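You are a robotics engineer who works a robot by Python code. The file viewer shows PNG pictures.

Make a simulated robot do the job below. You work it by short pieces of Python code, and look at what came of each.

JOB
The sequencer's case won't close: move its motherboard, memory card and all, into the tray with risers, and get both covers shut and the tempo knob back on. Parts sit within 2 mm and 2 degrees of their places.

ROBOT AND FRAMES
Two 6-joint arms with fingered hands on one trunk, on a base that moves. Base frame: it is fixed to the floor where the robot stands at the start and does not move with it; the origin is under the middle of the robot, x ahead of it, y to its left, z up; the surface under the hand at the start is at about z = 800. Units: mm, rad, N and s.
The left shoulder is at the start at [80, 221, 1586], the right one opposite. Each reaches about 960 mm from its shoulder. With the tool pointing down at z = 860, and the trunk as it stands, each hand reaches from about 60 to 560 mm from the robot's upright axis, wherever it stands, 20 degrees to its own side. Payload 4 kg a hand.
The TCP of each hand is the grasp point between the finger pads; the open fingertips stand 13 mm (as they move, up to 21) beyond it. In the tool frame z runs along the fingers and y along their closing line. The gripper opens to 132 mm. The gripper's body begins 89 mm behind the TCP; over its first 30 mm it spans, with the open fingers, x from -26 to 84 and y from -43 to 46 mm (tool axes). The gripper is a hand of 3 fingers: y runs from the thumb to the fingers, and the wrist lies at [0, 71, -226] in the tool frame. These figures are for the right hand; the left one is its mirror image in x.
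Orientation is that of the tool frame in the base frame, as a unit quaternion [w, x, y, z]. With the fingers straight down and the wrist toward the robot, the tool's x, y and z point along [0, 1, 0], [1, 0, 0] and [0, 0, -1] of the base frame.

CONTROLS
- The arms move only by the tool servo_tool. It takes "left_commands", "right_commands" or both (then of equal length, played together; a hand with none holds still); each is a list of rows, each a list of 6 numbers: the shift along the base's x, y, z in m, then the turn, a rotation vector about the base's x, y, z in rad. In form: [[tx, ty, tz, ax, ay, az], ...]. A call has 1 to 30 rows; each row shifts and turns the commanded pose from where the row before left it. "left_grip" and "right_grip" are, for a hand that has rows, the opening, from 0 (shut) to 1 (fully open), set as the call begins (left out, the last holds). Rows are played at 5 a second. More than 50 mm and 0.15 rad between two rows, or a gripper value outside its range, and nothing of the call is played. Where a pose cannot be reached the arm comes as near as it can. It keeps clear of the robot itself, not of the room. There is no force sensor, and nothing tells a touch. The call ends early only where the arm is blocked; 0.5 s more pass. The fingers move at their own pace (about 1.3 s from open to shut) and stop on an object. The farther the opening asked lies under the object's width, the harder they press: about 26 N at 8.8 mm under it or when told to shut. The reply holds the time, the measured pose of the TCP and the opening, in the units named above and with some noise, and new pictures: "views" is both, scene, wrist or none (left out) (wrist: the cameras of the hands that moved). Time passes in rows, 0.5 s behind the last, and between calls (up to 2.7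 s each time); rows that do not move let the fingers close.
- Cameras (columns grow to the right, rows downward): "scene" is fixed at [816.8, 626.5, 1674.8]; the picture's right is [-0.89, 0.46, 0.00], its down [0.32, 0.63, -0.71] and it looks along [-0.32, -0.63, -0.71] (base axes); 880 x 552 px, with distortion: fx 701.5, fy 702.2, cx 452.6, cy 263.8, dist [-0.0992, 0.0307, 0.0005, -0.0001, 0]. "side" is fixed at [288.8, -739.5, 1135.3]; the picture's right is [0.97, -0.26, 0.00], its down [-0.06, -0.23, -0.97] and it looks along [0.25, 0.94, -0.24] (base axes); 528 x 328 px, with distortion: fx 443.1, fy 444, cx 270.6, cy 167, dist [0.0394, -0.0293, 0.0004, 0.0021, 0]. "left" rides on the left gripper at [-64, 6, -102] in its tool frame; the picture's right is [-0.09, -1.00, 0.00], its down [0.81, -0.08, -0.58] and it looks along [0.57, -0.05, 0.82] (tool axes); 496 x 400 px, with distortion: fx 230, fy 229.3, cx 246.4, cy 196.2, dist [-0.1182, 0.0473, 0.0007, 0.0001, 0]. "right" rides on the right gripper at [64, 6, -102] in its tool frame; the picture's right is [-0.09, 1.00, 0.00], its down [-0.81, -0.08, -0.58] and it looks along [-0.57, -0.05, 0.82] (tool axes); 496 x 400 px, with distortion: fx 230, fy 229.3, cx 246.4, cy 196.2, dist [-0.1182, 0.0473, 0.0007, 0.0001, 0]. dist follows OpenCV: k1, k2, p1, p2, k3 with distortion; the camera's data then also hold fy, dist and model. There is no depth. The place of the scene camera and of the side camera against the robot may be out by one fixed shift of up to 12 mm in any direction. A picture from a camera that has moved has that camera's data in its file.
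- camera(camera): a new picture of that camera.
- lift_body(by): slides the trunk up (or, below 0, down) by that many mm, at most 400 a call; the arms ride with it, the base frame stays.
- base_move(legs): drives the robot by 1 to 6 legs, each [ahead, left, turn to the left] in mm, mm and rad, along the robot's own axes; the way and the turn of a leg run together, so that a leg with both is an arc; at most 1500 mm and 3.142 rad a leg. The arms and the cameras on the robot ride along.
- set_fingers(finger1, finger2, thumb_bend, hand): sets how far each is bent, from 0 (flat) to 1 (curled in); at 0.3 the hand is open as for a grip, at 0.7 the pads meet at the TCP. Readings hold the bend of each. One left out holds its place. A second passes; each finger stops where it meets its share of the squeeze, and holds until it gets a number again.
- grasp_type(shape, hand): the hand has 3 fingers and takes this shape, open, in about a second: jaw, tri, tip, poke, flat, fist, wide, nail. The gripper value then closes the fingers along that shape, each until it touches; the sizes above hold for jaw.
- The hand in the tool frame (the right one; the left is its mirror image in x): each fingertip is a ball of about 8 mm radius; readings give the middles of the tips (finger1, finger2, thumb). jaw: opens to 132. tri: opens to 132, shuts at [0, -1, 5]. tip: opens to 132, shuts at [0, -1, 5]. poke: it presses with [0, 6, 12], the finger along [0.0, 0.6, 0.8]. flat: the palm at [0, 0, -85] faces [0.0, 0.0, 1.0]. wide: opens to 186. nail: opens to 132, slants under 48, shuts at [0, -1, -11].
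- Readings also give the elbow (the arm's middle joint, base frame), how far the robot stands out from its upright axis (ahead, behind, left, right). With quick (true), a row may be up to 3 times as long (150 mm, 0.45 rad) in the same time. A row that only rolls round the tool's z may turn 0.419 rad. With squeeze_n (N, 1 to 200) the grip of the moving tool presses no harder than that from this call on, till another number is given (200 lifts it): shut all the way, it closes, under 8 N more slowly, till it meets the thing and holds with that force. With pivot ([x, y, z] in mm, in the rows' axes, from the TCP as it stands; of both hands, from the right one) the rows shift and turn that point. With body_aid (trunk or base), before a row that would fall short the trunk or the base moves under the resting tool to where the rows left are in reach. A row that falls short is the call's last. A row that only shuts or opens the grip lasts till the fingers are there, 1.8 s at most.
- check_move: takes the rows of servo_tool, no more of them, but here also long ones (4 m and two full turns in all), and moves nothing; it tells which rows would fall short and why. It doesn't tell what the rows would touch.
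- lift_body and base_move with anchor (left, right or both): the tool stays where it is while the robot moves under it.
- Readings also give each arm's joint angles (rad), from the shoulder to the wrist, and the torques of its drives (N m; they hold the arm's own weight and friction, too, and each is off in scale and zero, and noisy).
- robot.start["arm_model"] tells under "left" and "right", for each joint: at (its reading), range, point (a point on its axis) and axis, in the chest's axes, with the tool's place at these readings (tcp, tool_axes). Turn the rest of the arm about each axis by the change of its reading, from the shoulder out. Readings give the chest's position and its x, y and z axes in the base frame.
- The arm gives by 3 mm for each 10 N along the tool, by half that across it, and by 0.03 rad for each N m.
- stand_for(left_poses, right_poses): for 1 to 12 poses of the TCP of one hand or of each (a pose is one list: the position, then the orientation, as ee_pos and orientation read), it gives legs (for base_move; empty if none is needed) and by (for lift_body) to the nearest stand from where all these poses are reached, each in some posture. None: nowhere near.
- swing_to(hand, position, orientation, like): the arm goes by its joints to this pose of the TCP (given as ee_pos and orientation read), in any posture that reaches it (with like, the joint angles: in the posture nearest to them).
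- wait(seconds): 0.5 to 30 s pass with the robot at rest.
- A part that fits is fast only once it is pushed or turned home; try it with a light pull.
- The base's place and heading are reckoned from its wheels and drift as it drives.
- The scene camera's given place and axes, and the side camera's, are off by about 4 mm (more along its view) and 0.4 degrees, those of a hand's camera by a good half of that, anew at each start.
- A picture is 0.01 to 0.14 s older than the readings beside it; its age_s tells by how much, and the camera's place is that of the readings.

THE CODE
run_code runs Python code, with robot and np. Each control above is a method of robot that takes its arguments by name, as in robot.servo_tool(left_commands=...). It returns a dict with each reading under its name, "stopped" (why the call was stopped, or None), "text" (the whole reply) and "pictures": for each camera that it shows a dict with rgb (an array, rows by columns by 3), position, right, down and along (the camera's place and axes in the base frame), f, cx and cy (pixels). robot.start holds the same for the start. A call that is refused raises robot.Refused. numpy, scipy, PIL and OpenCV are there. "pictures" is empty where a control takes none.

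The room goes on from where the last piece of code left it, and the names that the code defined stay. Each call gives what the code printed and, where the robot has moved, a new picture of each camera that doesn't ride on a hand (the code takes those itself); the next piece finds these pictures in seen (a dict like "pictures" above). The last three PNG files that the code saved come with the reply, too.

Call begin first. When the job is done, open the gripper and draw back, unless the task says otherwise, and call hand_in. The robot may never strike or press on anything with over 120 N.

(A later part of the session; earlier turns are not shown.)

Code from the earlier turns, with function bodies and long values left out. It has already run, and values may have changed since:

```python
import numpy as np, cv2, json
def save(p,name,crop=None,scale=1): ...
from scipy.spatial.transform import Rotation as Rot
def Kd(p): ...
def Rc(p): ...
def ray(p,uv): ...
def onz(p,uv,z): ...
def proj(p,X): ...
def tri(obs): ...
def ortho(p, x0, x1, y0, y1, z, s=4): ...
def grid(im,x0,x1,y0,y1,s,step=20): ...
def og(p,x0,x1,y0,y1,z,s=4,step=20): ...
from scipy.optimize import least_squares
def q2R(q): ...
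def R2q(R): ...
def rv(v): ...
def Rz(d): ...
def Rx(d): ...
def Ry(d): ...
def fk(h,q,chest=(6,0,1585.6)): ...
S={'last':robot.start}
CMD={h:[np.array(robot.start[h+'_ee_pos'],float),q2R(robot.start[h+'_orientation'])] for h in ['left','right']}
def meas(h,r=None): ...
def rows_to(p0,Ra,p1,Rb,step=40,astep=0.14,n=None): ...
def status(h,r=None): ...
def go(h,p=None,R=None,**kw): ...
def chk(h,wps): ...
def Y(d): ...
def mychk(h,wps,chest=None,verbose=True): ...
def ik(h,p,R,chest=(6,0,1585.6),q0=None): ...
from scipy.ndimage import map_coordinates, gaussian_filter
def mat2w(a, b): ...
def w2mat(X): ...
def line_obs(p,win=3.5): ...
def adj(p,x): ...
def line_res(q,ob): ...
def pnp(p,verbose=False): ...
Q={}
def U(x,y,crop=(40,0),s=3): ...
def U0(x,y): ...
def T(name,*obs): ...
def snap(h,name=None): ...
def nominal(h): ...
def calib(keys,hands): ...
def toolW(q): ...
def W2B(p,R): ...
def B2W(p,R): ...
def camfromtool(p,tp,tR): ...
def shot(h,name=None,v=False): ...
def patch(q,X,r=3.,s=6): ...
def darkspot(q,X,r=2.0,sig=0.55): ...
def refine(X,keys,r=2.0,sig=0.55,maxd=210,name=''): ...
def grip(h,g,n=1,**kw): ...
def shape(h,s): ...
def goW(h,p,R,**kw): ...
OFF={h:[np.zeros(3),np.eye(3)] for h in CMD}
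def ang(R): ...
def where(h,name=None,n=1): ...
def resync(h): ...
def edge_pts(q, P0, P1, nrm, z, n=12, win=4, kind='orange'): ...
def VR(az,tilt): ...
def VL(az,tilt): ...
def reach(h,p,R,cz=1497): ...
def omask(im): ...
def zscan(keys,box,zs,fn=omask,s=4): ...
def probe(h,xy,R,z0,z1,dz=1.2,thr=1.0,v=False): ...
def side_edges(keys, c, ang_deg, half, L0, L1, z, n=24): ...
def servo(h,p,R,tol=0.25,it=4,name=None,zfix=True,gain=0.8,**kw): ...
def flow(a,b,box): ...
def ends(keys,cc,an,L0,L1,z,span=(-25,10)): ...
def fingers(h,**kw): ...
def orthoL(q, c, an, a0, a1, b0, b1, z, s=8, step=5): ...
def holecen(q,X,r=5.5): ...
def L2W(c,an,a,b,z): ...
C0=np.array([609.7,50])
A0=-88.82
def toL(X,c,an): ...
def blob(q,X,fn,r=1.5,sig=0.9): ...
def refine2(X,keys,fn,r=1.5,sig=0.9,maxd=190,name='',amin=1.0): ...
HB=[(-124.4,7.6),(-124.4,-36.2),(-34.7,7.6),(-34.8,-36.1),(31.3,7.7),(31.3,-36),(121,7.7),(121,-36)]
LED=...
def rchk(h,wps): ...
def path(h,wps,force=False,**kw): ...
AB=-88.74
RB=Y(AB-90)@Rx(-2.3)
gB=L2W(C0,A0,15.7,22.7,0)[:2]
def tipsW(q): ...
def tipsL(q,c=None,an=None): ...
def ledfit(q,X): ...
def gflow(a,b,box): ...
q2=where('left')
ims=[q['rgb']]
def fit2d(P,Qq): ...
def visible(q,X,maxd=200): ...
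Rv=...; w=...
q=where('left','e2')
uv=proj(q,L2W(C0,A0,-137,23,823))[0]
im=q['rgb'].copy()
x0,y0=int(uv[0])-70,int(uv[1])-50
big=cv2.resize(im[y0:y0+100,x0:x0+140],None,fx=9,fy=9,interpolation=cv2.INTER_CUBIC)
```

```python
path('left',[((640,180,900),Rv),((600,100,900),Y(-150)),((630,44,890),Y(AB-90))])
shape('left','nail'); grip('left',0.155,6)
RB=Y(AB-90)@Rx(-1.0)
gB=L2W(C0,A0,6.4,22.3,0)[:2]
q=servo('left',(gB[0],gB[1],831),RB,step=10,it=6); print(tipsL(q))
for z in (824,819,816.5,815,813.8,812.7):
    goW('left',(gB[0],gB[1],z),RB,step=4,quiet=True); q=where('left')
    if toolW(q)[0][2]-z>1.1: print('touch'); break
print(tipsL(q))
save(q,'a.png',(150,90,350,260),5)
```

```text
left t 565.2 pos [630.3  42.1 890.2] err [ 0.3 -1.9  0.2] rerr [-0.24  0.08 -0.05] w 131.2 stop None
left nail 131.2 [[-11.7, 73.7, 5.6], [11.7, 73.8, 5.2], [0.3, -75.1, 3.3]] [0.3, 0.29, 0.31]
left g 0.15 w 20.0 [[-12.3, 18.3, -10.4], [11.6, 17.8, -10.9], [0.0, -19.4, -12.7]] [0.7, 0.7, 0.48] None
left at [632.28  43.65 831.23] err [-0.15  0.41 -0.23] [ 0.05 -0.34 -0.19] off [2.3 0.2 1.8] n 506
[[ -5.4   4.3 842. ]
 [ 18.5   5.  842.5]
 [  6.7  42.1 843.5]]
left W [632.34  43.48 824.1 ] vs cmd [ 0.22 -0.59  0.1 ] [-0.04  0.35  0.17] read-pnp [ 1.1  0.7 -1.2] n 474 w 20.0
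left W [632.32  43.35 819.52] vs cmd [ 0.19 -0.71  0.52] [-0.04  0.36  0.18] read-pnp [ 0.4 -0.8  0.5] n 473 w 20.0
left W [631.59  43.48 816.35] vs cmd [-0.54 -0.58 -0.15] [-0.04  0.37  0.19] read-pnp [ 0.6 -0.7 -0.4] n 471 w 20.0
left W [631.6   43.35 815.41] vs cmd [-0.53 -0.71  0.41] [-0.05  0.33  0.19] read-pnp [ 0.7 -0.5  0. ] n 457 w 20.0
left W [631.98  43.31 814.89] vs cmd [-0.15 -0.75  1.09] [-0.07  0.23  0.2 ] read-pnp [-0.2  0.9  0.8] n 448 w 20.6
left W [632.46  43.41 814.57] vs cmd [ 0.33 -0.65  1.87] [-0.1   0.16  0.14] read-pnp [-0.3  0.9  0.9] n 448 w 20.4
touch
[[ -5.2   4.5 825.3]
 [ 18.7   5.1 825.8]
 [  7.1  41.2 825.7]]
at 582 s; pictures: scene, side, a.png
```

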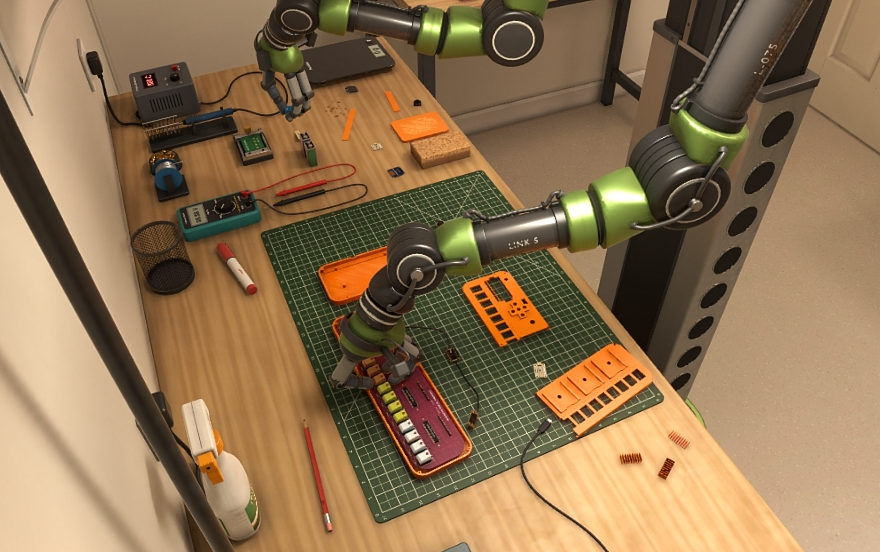

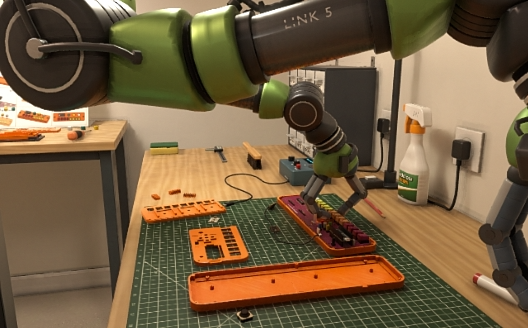

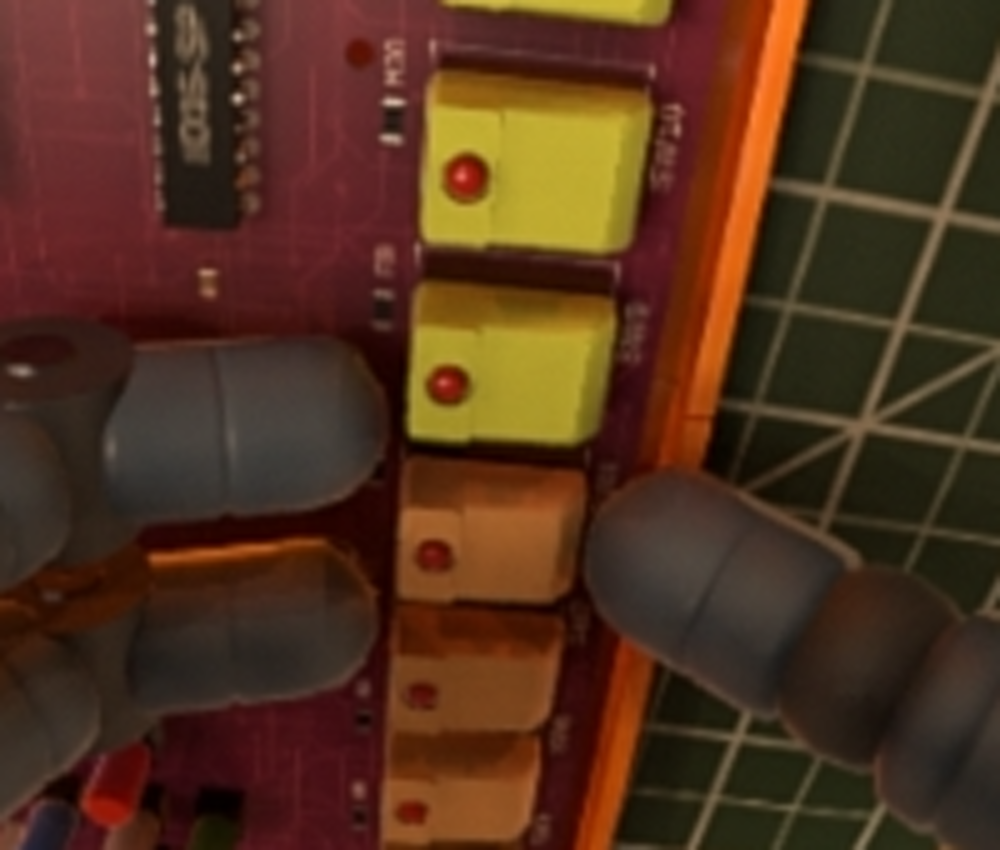

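```python
Q['pre']=q
goW('left',(gB[0],gB[1],813.3),RB,quiet=True)
grip('left',0.0,5,squeeze_n=10); qa=where('left','bg'); print(tipsL(qa))
z0=toolW(qa)[0][2]
goW('left',(gB[0],gB[1],z0+2.5),RB,step=1.2,quiet=True); q1=where('left'); print(tipsL(q1))
robot.wait(seconds=3); q2=where('left')
BX=[(230,20,290,80),(230,95,280,175),(175,20,210,135),(125,20,165,135),(170,265,225,315),(225,240,255,300)]
for b in BX: print(b,gflow(qa,q1,b),gflow(q1,q2,b))
save(np.hstack([x['rgb'][0:330,100:350] for x in (qa,q2)]),'a.png',None,3)
```

```text
left g 0.00 w 14.3 [[-12.0, 14.1, -12.4], [12.7, 14.0, -12.4], [0.2, -14.5, -12.9]] [0.72, 0.72, 0.52] None
left W [632.35  43.21 813.48] vs cmd [ 0.23 -0.85  0.18] [-0.04  0.37  0.19] read-pnp [ 1.  -1.1 -0.6] n 480 w 14.3
[[ -4.7   8.7 826.2]
 [ 20.    8.9 826.2]
 [  7.4  37.3 826. ]]
left W [632.18  43.97 815.38] vs cmd [ 0.05 -0.09 -0.59] [-0.05  0.35  0.19] read-pnp [1.1 0.1 0.8] n 489 w 13.8
[[ -5.1   8.7 827.3]
 [ 18.8   7.8 826.1]
 [  6.6  37.2 827.9]]
left W [632.28  43.94 815.35] vs cmd [ 0.16 -0.12 -0.63] [-0.05  0.34  0.19] read-pnp [1.1 0.1 0.8] n 491 w 13.5
(230, 20, 290, 80) [-0.18 -0.31] [0.44 0.12]
(230, 95, 280, 175) [-0.24 -0.63] [ 0.4  -0.11]
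(175, 20, 210, 135) [ 0.43 -0.62] [0.01 0.03]
(125, 20, 165, 135) [ 1.12 -0.86] [-0.47  0.12]
(170, 265, 225, 315) [-0.07 -2.  ] [0.18 0.09]
(225, 240, 255, 300) [-0.32 -1.38] [ 0.16 -0.44]
at 589 s; pictures: scene, side, a.png
```

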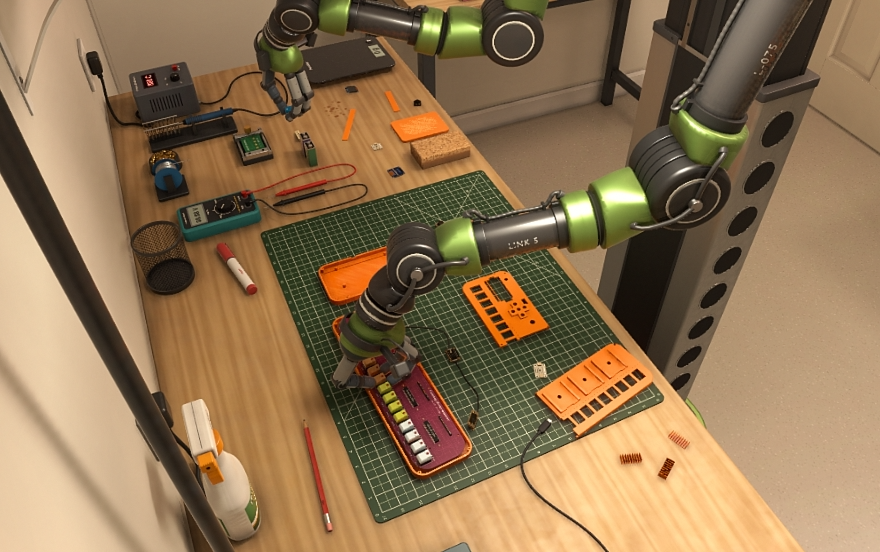

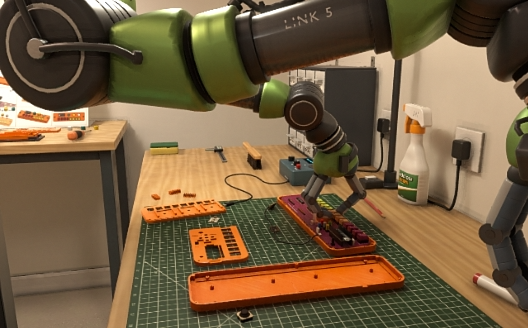

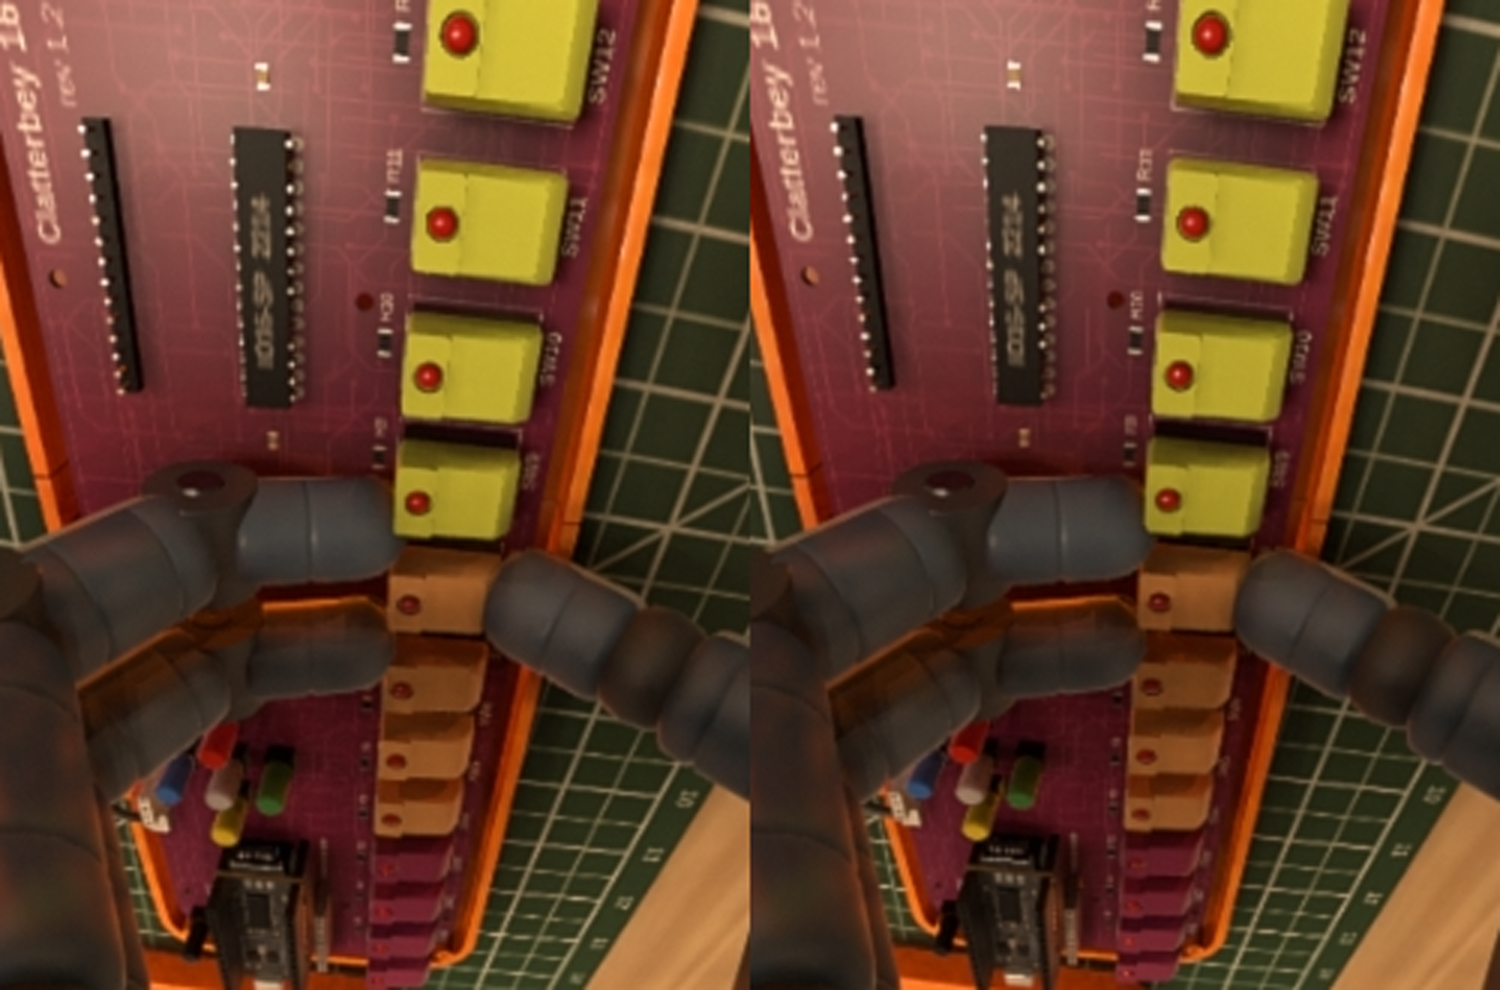

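```python
def moved(q,R,t):
    # camera as seen from an object that was moved by X -> R X + t
    o=dict(q); o['position']=R.T@(q['position']-t); o['right'],o['down'],o['along']=Rc(q)@R; return o
def hp(im,s):
    g=np.log(im[...,1]+0.5*im[...,2]+0.15*im[...,0]+12); return (gaussian_filter(g,0.25*s)-gaussian_filter(g,2.0*s)).astype('f4')
class Tracker:
    def __init__(self,marks,keys,centre,fn=hp,s=5):
        self.s=s; self.fn=fn; self.c=np.array(centre,float); self.m=[]
        for X,r in marks:
            best=None
            for k in keys:
                q=Q[k]
                if not all(visible(q,X+np.array([i*r,j*r,0]),230) for i in(-1,1) for j in(-1,1)): continue
                v=X-q['position']; sc=np.linalg.norm(v)/(abs(v[2])/np.linalg.norm(v))**2
                if best is None or sc<best[0]: best=(sc,q)
            if best: self.m.append((np.array(X),r,self.fn(patch(best[1],X,r+2,s),s)[2*s:-2*s,2*s:-2*s]))
    def fit(self,q,R=np.eye(3),t=np.zeros(3),wins=(3,1.5,1),v=True,thr=0.6,prior=None):
        s=self.s
        for w in wins:
            o=moved(q,R,t); P=[];UV=[]
            for X,r,tm in self.m:
                if not visible(o,X,260): continue
                im=self.fn(patch(o,X,r+w+2,s),s)[2*s:-2*s,2*s:-2*s]
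                c=cv2.matchTemplate(im,tm,cv2.TM_CCOEFF_NORMED); i,j=np.unravel_index(c.argmax(),c.shape)
                if c.max()<thr or i in(0,c.shape[0]-1) or j in(0,c.shape[1]-1): continue
                di=0.5*(c[i-1,j]-c[i+1,j])/(c[i-1,j]-2*c[i,j]+c[i+1,j]); dj=0.5*(c[i,j-1]-c[i,j+1])/(c[i,j-1]-2*c[i,j]+c[i,j+1])
                d=np.array([-(i+di-(c.shape[0]-1)/2)/s,-(j+dj-(c.shape[1]-1)/2)/s,0])
                P.append(X);UV.append(proj(o,X+d)[0])
            if len(P)<4: print('track lost',len(P)); return None
            P=np.array(P);UV=np.array(UV); c0=R@self.c+t; Ra=R.copy()
            def un(x): Rn=rv(x[3:])@Ra; return Rn,c0+x[:3]-Rn@self.c
            def f(x):
                Rn,tn=un(x); r_=(proj(q,P@Rn.T+tn)-UV).ravel()
                return r_ if prior is None else np.r_[r_,prior(Rn,tn)]
            so=least_squares(f,np.zeros(6),loss='soft_l1',f_scale=0.2,x_scale=[1,1,1,.01,.01,.01]); R,t=un(so.x)
        self.last=(len(P),np.median(np.abs(so.fun)))
        return R,t
BC=L2W(C0,A0,-1.7,7.8,815.35)
marks=[]
for i in range(16):
    marks.append((L2W(C0,A0,-137.52+18.03*i,17.58+0.05*i,829.62),2.6))
    marks.append((L2W(C0,A0,-139.5+18.03*i,10.6,815.6),3.2))
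for a,b in HB[:6]: marks.append((L2W(C0,A0,a,b,815.35),2.4))
for a in (-126.6,-78.7,-60.8,-12.8): marks.append((L2W(C0,A0,a,-5.7,815.9),2.6))
for a in (-92,-82,-72,-62,-52,-44): marks.append((L2W(C0,A0,a,-34.5,815.35),3.6))
marks+=[(L2W(C0,A0,29,-14.5,815.35),3.0),(L2W(C0,A0,121,-29.5,815.35),3.0)]
for a in (-110,-96,-43,-30): marks.append((L2W(C0,A0,a,-5.6,820),2.8))
TB=Tracker(marks,['d1','d2','d3','d4','b0'],BC); print(len(TB.m))
def showB(q,T0=None,name=''):
    T_=TB.fit(q,*(T0 or ())); 
    if T_ is None: return
    R,t=T_; c=R@BC+t; w=np.degrees(Rot.from_matrix(Rz(-A0)@R@Rz(A0)).as_rotvec())
    print(name,'board dpos(a,b,z)',np.round(np.r_[toL(c,BC,A0),c[2]-BC[2]],2),'roll,pitch,yaw',np.round(w,2),TB.last); return T_
for nm,x in [('d3',Q['d3']),('e0',Q['e0']),('pre',Q['pre']),('grasp',qa),('q1',q1),('q2',q2)]: showB(x,name=nm)
q3=where('left'); showB(q3)
```

```text
54
d3 board dpos(a,b,z) [ 0.01 -0.08 -0.14] roll,pitch,yaw [-0.06 -0.03 -0.06] (44, np.float64(0.08378585815569295))
e0 board dpos(a,b,z) [-0.16  0.63  0.01] roll,pitch,yaw [0.07 0.15 0.05] (29, np.float64(0.17748821196029496))
pre board dpos(a,b,z) [-0.15  0.65 -0.15] roll,pitch,yaw [-0.07  0.05  0.01] (28, np.float64(0.18527261004108198))
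grasp board dpos(a,b,z) [-0.17  0.42 -0.24] roll,pitch,yaw [-0.14  0.03  0.03] (26, np.float64(0.2243368805290089))
q1 board dpos(a,b,z) [-1.05  0.27  0.89] roll,pitch,yaw [ 0.6   0.21 -0.05] (25, np.float64(0.17715837959141822))
q2 board dpos(a,b,z) [-1.06  0.37  0.88] roll,pitch,yaw [-0.13  0.45 -0.11] (25, np.float64(0.17614551832795655))
left W [632.28  43.94 815.34] vs cmd [ 0.16 -0.12 -0.63] [-0.05  0.34  0.18] read-pnp [1.1 0.1 0.8] n 484 w 13.5
 board dpos(a,b,z) [-1.06  0.38  0.87] roll,pitch,yaw [-0.13  0.46 -0.1 ] (25, np.float64(0.1906786436885426))
at 589 s; pictures: scene, side
```

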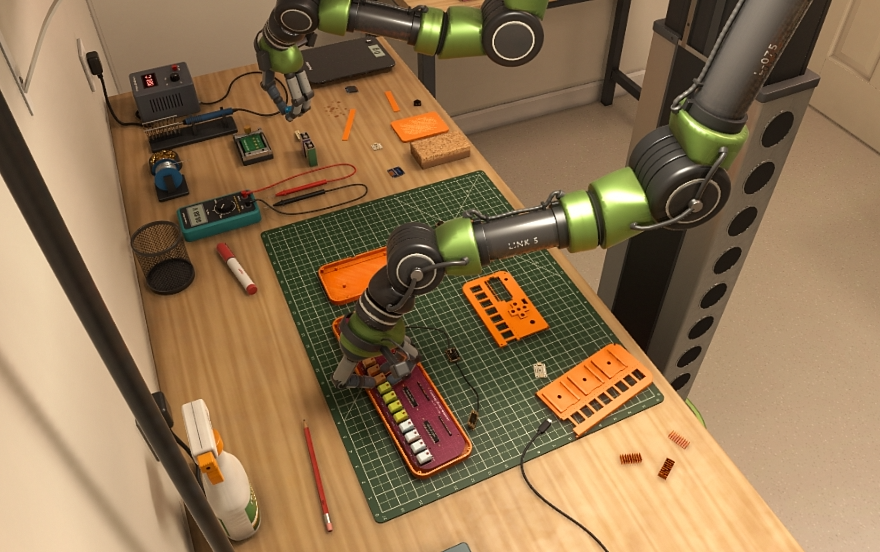

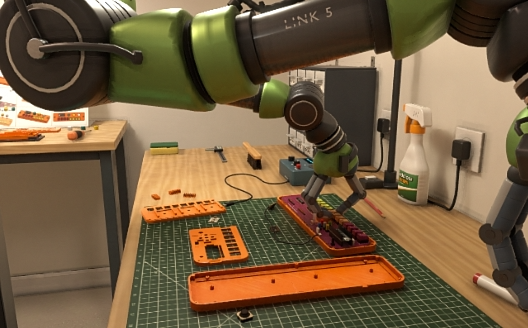

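```python
import inspect
q=shot('left','f0')
save(q,'f0.png',scale=2)
sc=robot.camera(camera='scene')['pictures']['scene']
sd=robot.camera(camera='side')['pictures']['side']
save(sc,'sc.png',scale=2)
save(sd,'sd.png',scale=2)
T=showB(q,None,'f0')
print(T)
```

```text
f0 board dpos(a,b,z) [-1.06  0.37  0.88] roll,pitch,yaw [-0.12  0.48 -0.11] (26, np.float64(0.18679556985709667))
(array([[ 0.9999955 ,  0.00195516,  0.00227605],
       [-0.00193601,  0.99996297, -0.00838509],
       [-0.00229236,  0.00838065,  0.99996225]]), array([-1.60312075,  9.10612709,  1.8868556 ]))
at 589 s; pictures: scene, side, f0.png, sc.png, sd.png
```

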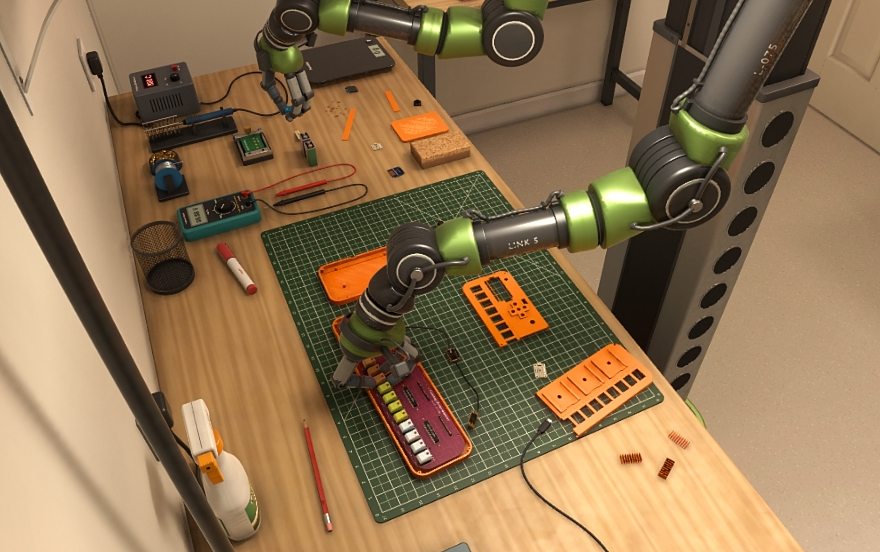

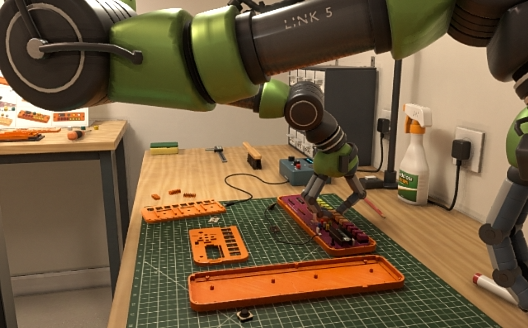

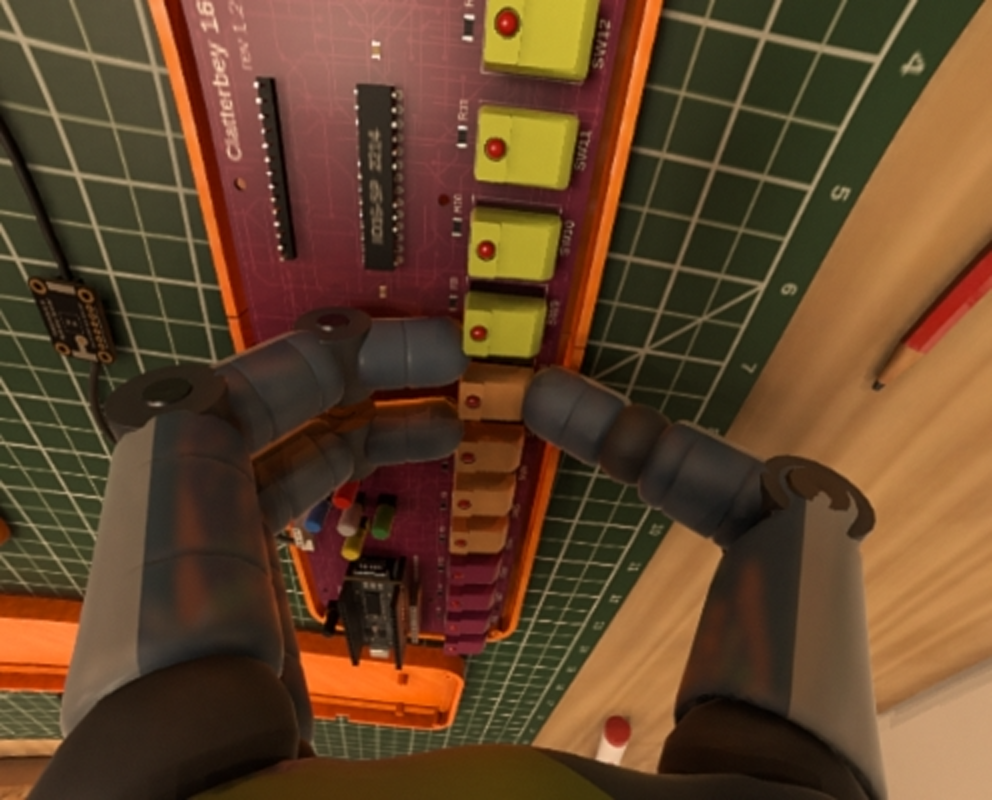

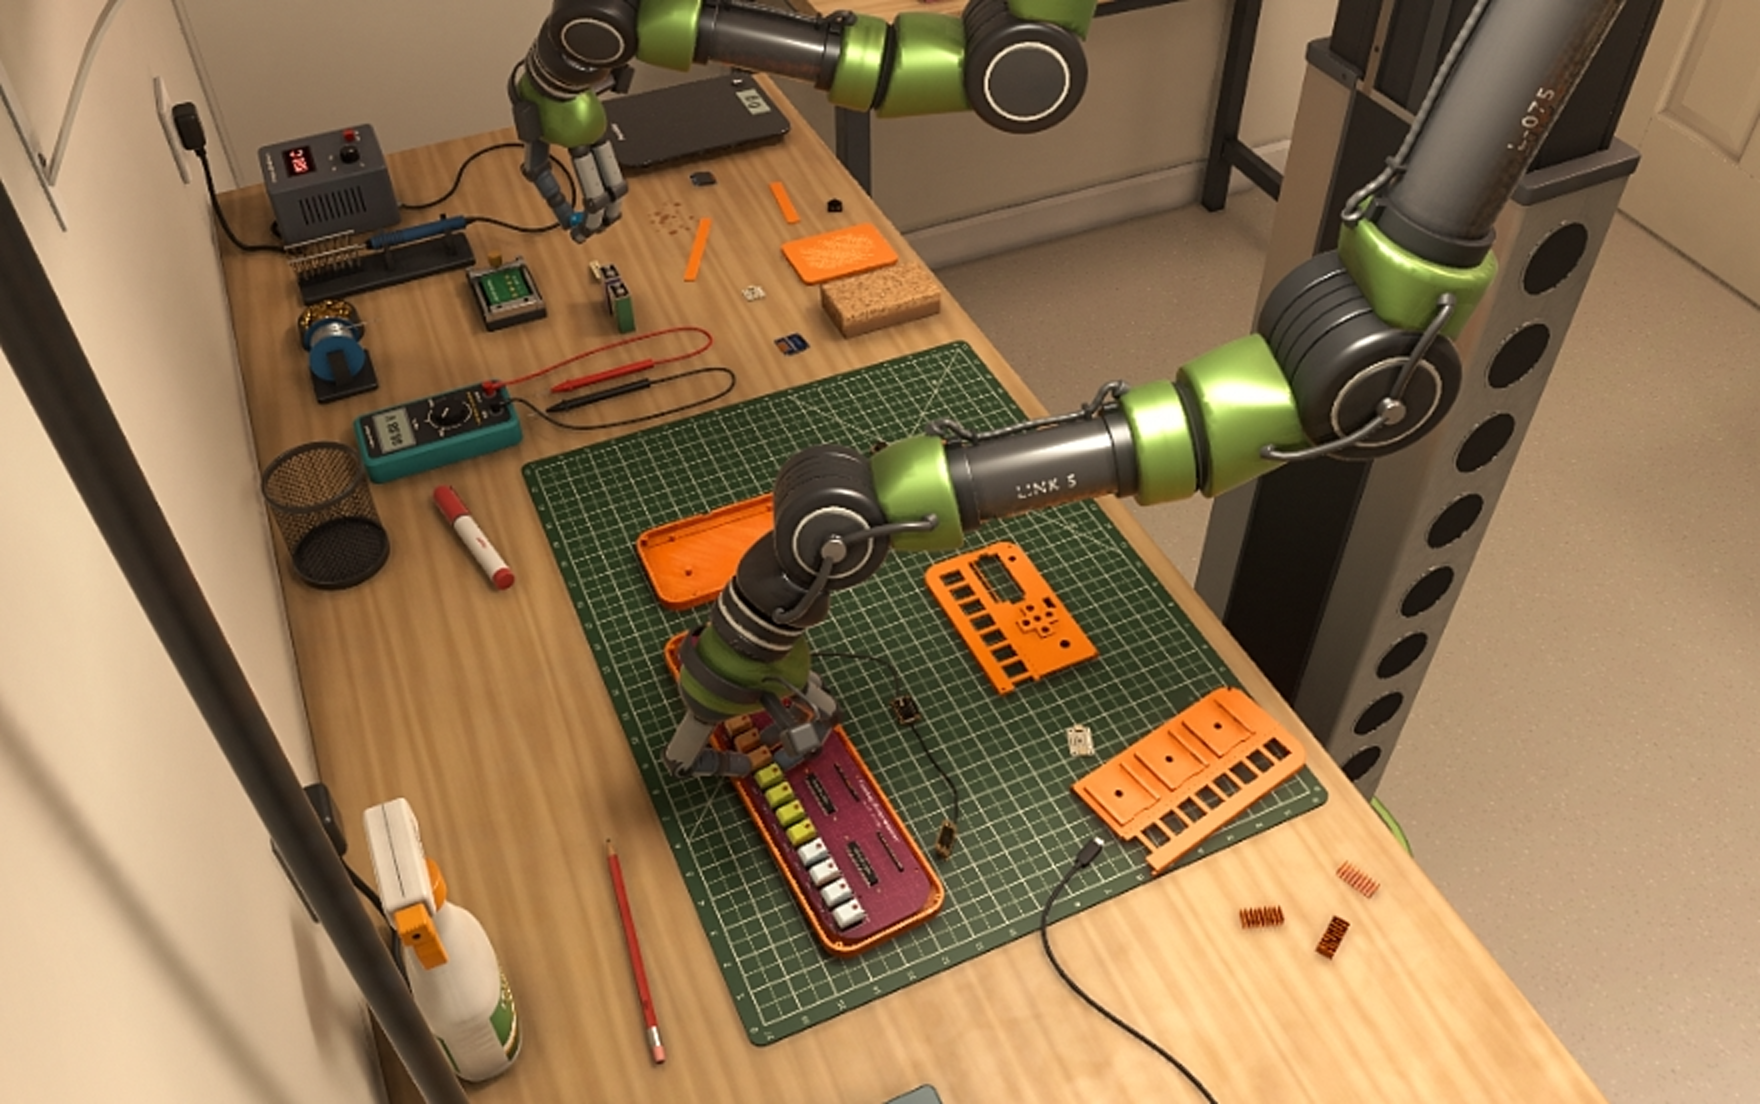

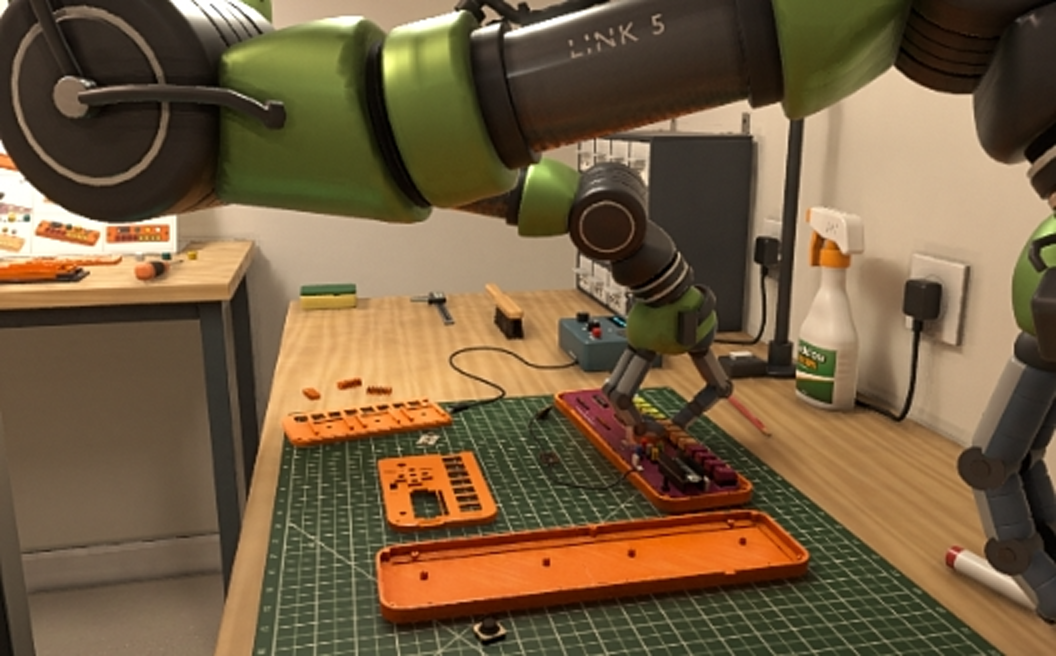

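```python
p0,R0_=CMD['left'][0].copy(),CMD['left'][1].copy()
Tprev=T
for i in range(2):
    p=CMD['left'][0]+np.array([0,0,1.5])
    path('left',[(p,CMD['left'][1])],step=1.0,quiet=True)
    q=shot('left','f%d'%(i+1))
    print(toolW(q)[0].round(2), S['last']['left_grip_width'], S['last']['left_fingertips'])
    Tprev=showB(q,Tprev,'f%d'%(i+1))
save(q,'f2.png',scale=2)
```

```text
[632.33  43.85 817.59] 13.4 [[-11.6, 13.9, -11.6], [12.2, 14.9, -10.4], [-0.3, -14.5, -11.8]]
f1 board dpos(a,b,z) [-1.13  0.45  3.16] roll,pitch,yaw [ 0.18  1.31 -0.11] (27, np.float64(0.20793433777615178))
[632.34  43.79 818.54] 13.4 [[-11.6, 13.9, -11.6], [12.2, 14.9, -10.4], [-0.3, -14.5, -11.8]]
f2 board dpos(a,b,z) [-1.16  0.51  4.13] roll,pitch,yaw [ 0.25  1.7  -0.13] (25, np.float64(0.23669158551282976))
at 591 s; pictures: scene, side, f2.png
```

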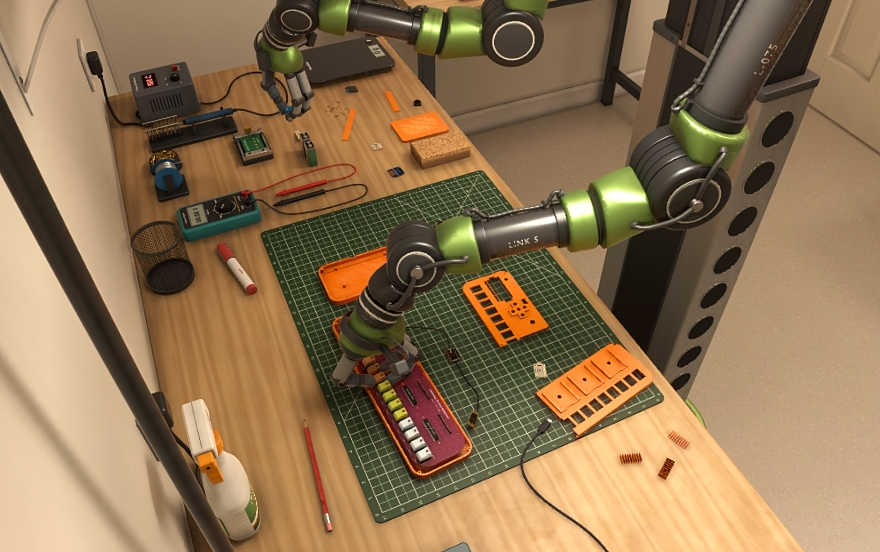

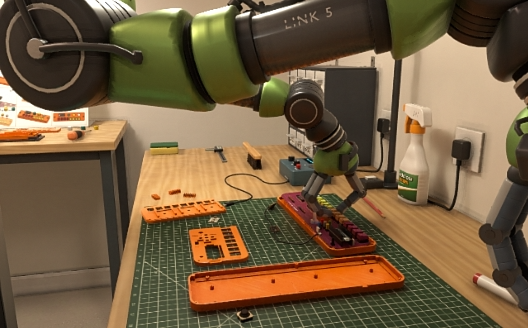

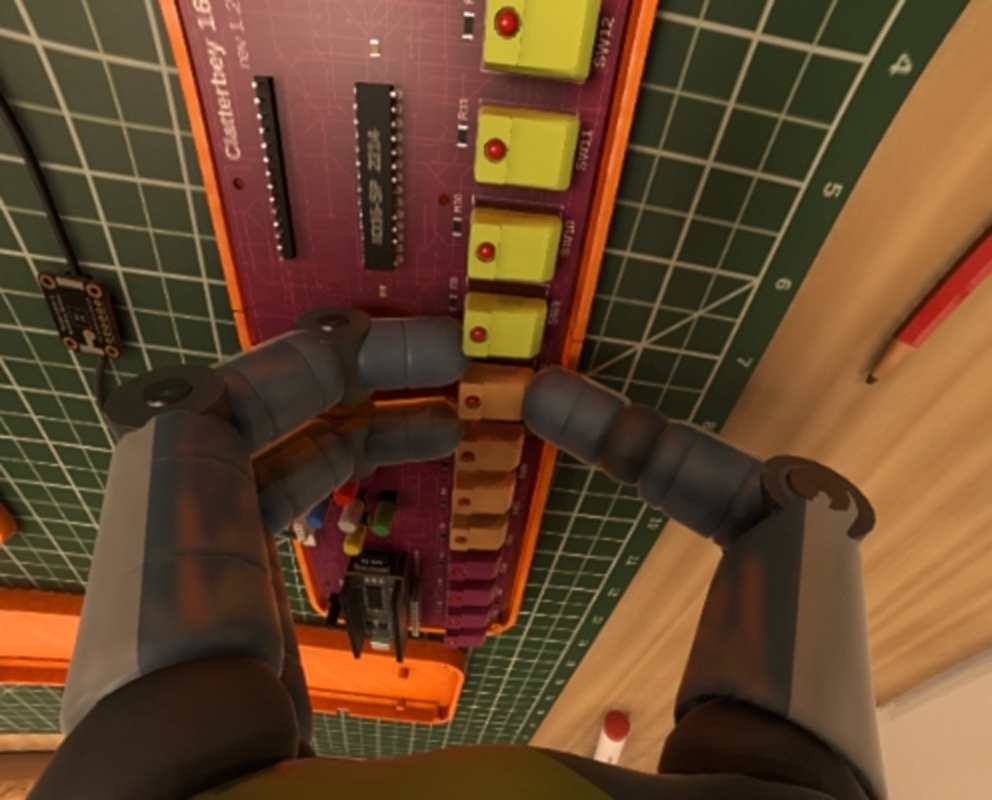

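```python
def endz(T):
    R,t=T
    return [round(float((R@L2W(C0,A0,a,b,815.35)+t)[2]-815.35),2) for a,b in [(-143,0),(140,0),(0,-38),(0,35)]]
grip('left',0,2,squeeze_n=16)
q=shot('left','f3'); print(toolW(q)[0].round(2), S['last']['left_grip_width'], S['last']['left_fingertips'])
Tprev=showB(q,Tprev,'f3'); print(endz(Tprev))
p=CMD['left'][0]+np.array([0,0,1.5])
path('left',[(p,CMD['left'][1])],step=1.0,quiet=True)
q=shot('left','f4'); print(toolW(q)[0].round(2), S['last']['left_grip_width'], S['last']['left_fingertips'])
Tprev=showB(q,Tprev,'f4'); print(endz(Tprev))
save(q,'f4.png',crop=(150,130,330,260),scale=6)
```

```text
left g 0.00 w 13.4 [[-11.6, 13.9, -11.6], [12.7, 13.5, -12.3], [-0.1, -14.5, -13.1]] [0.72, 0.72, 0.53] None
[632.33  43.82 818.49] 12.6 [[-11.6, 13.9, -11.6], [12.7, 13.5, -12.3], [0.4, -14.4, -12.8]]
f3 board dpos(a,b,z) [-0.8   0.06  4.01] roll,pitch,yaw [-2.15 -0.5   0.01] (23, np.float64(0.1672682788612292))
[3.07, 5.54, 5.75, 3.0]
[632.38  43.69 820.63] 12.5 [[-11.6, 13.9, -11.6], [12.7, 13.5, -12.3], [0.4, -14.4, -12.8]]
f4 board dpos(a,b,z) [-0.68  0.12  6.15] roll,pitch,yaw [-2.11 -0.53  0.01] (25, np.float64(0.1928019017839091))
[5.14, 7.75, 7.85, 5.17]
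at 593 s; pictures: scene, side, f4.png
```

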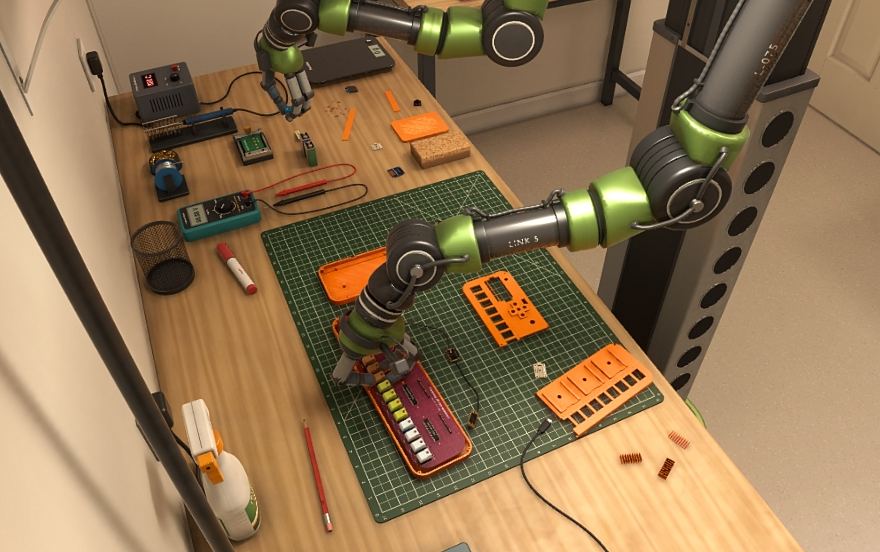

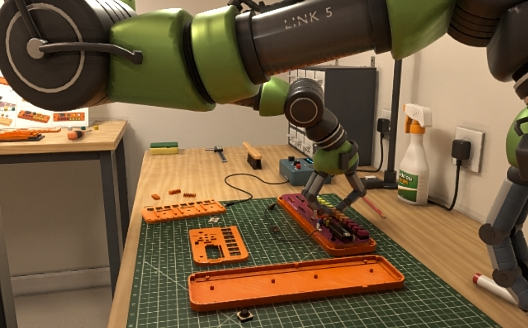

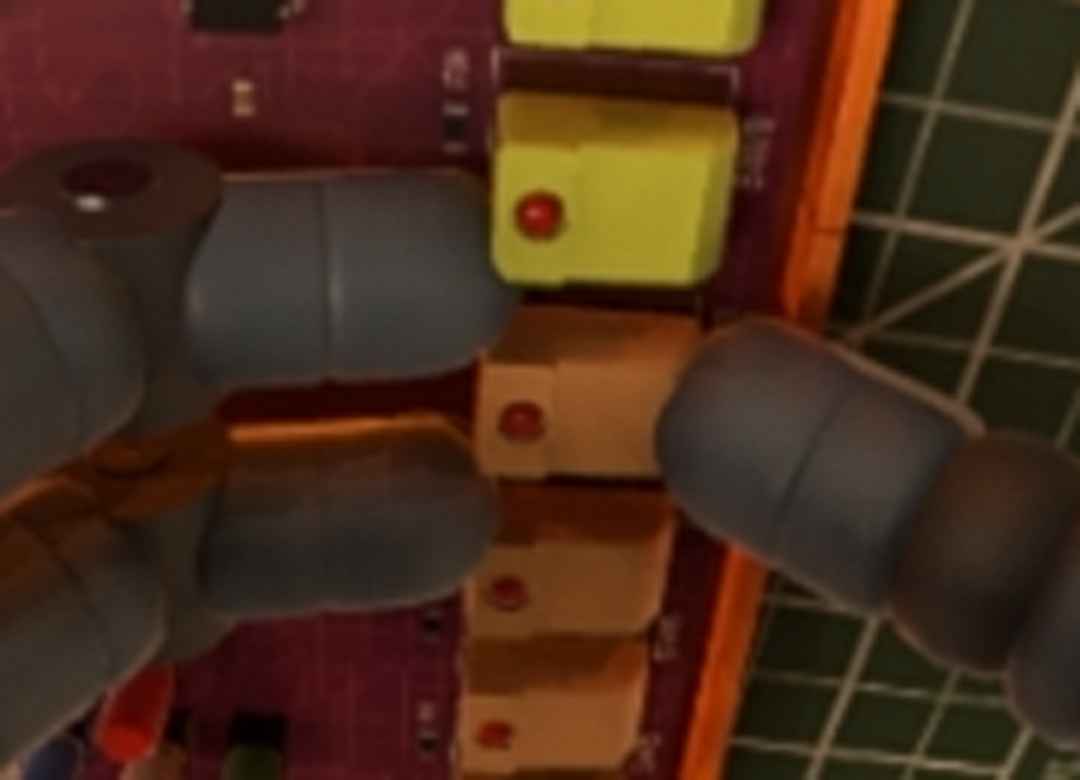

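```python
for i in range(2):
    r=robot.wait(seconds=4); S['last']=r
    q=shot('left','f%d'%(5+i)); print(r['t'],toolW(q)[0].round(2), S['last']['left_grip_width'], S['last']['left_fingertips'])
    Tprev=showB(q,Tprev,'f5'); print(endz(Tprev))
save(q,'f6.png',scale=2)
```

```text
597.0 [632.43  43.71 820.66] 12.9 [[-11.6, 13.9, -11.6], [12.7, 13.5, -12.3], [0.4, -14.4, -12.8]]
f5 board dpos(a,b,z) [-0.95  0.42  6.53] roll,pitch,yaw [-1.91  0.36 -0.37] (22, np.float64(0.22975760206071527))
[7.67, 5.9, 8.05, 5.61]
601.3 [632.42  43.71 820.66] 12.3 [[-11.6, 13.9, -11.6], [12.7, 13.8, -11.4], [0.4, -14.4, -12.8]]
f5 board dpos(a,b,z) [-1.25  0.42  6.38] roll,pitch,yaw [-1.57  1.37 -0.78] (23, np.float64(0.21342361688554945))
[9.94, 3.23, 7.6, 5.59]
at 602 s; pictures: scene, side, f6.png
```

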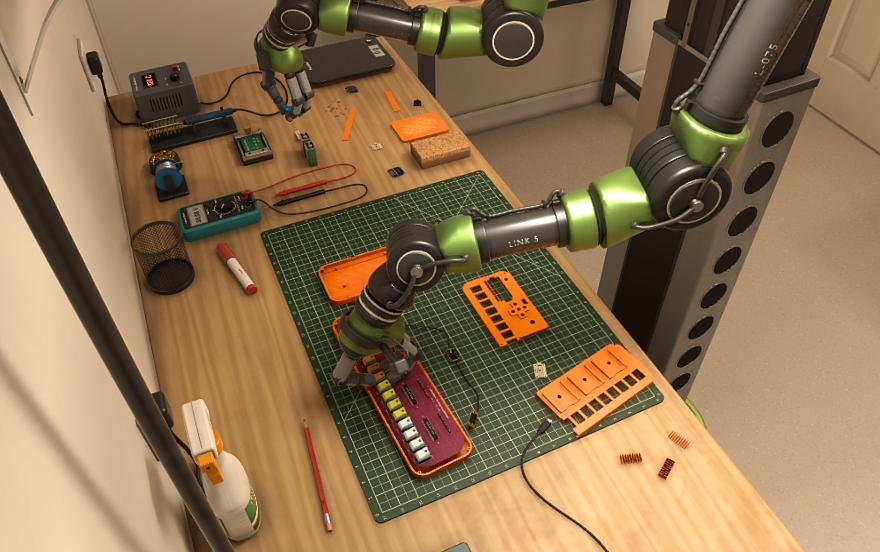

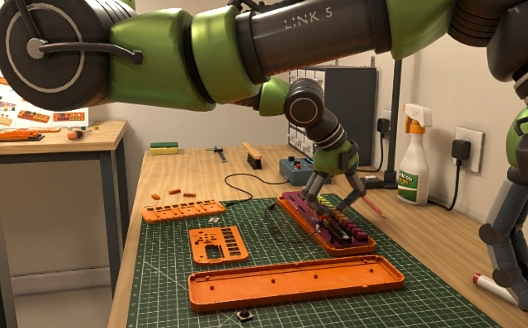

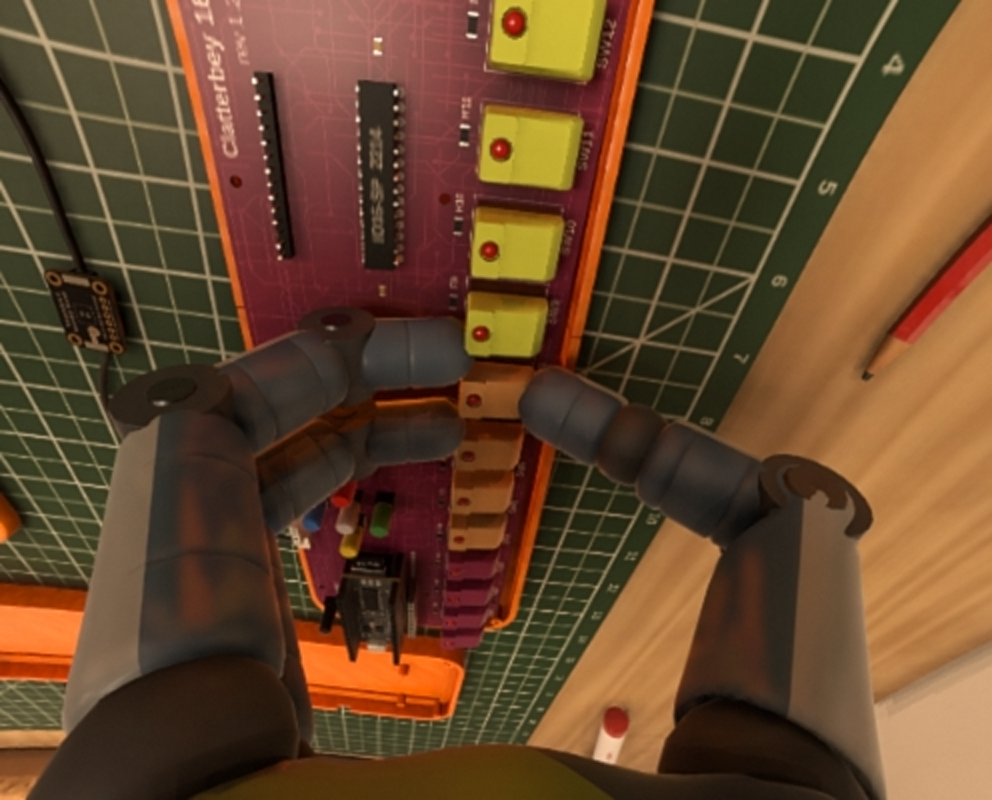

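```python
def moveB(Tcur,Rd,td,step=2.0,astep=0.02,h='left',rot=True):
    R,t=Tcur
    dR=Rd@R.T if rot else np.eye(3)
    cur=R@BC+t; des=Rd@BC+td
    p,Rh=CMD[h]
    pn=dR@(p-OFF[h][0]-cur)+des+OFF[h][0]
    return path(h,[(pn,dR@Rh)],step=step,astep=astep,quiet=True)
def Tloc(da,db,dz,dyaw=0):
    d=L2W(C0,A0,da,db,dz)-L2W(C0,A0,0,0,0)
    R=Rot.from_euler('z',dyaw,degrees=True).as_matrix()
    return R,BC+d-R@BC
def lookB(name,T0=None):
    q=shot('left',name)
    T=showB(q,T0,name)
    print('   t',S['last']['t'],'tcp',toolW(q)[0].round(2),'ends',endz(T),S['last']['left_fingertips'])
    return T
Tprev=lookB('g0',Tprev)
moveB(Tprev,*Tloc(-1.0,0.35,4.0,-0.1))
Tprev=lookB('g1',Tloc(-1.0,0.35,4.0,-0.1))
moveB(Tprev,*Tloc(-1.0,0.35,0.0,-0.1))
Tprev=lookB('g2',Tloc(-1.0,0.35,0.0,-0.1))
save(Q['g2'],'g2.png',scale=2)
```

```text
g0 board dpos(a,b,z) [-1.25  0.43  6.38] roll,pitch,yaw [-1.56  1.37 -0.77] (23, np.float64(0.2105898713113561))
   t 601.9 tcp [632.42  43.71 820.66] ends [9.94, 3.23, 7.59, 5.59] [[-11.6, 13.9, -11.6], [12.7, 13.8, -11.4], [0.4, -14.4, -12.8]]
g1 board dpos(a,b,z) [-1.16 -0.4   4.27] roll,pitch,yaw [ 0.14 -0.02 -0.32] (23, np.float64(0.20385430226554035))
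   t 603.2 tcp [631.75  43.7  819.22] ends [4.2, 4.3, 4.16, 4.34] [[-11.6, 13.9, -11.6], [12.7, 13.8, -11.4], [0.4, -14.4, -12.8]]
g2 board dpos(a,b,z) [-1.52  0.72  0.05] roll,pitch,yaw [-0.02 -0.06 -0.34] (23, np.float64(0.21277622999819812))
   t 604.4 tcp [632.89  44.05 814.95] ends [-0.1, 0.21, 0.07, 0.04] [[-11.6, 13.9, -11.6], [12.7, 13.8, -11.4], [0.4, -14.4, -12.8]]
at 604 s; pictures: scene, side, g2.png
```

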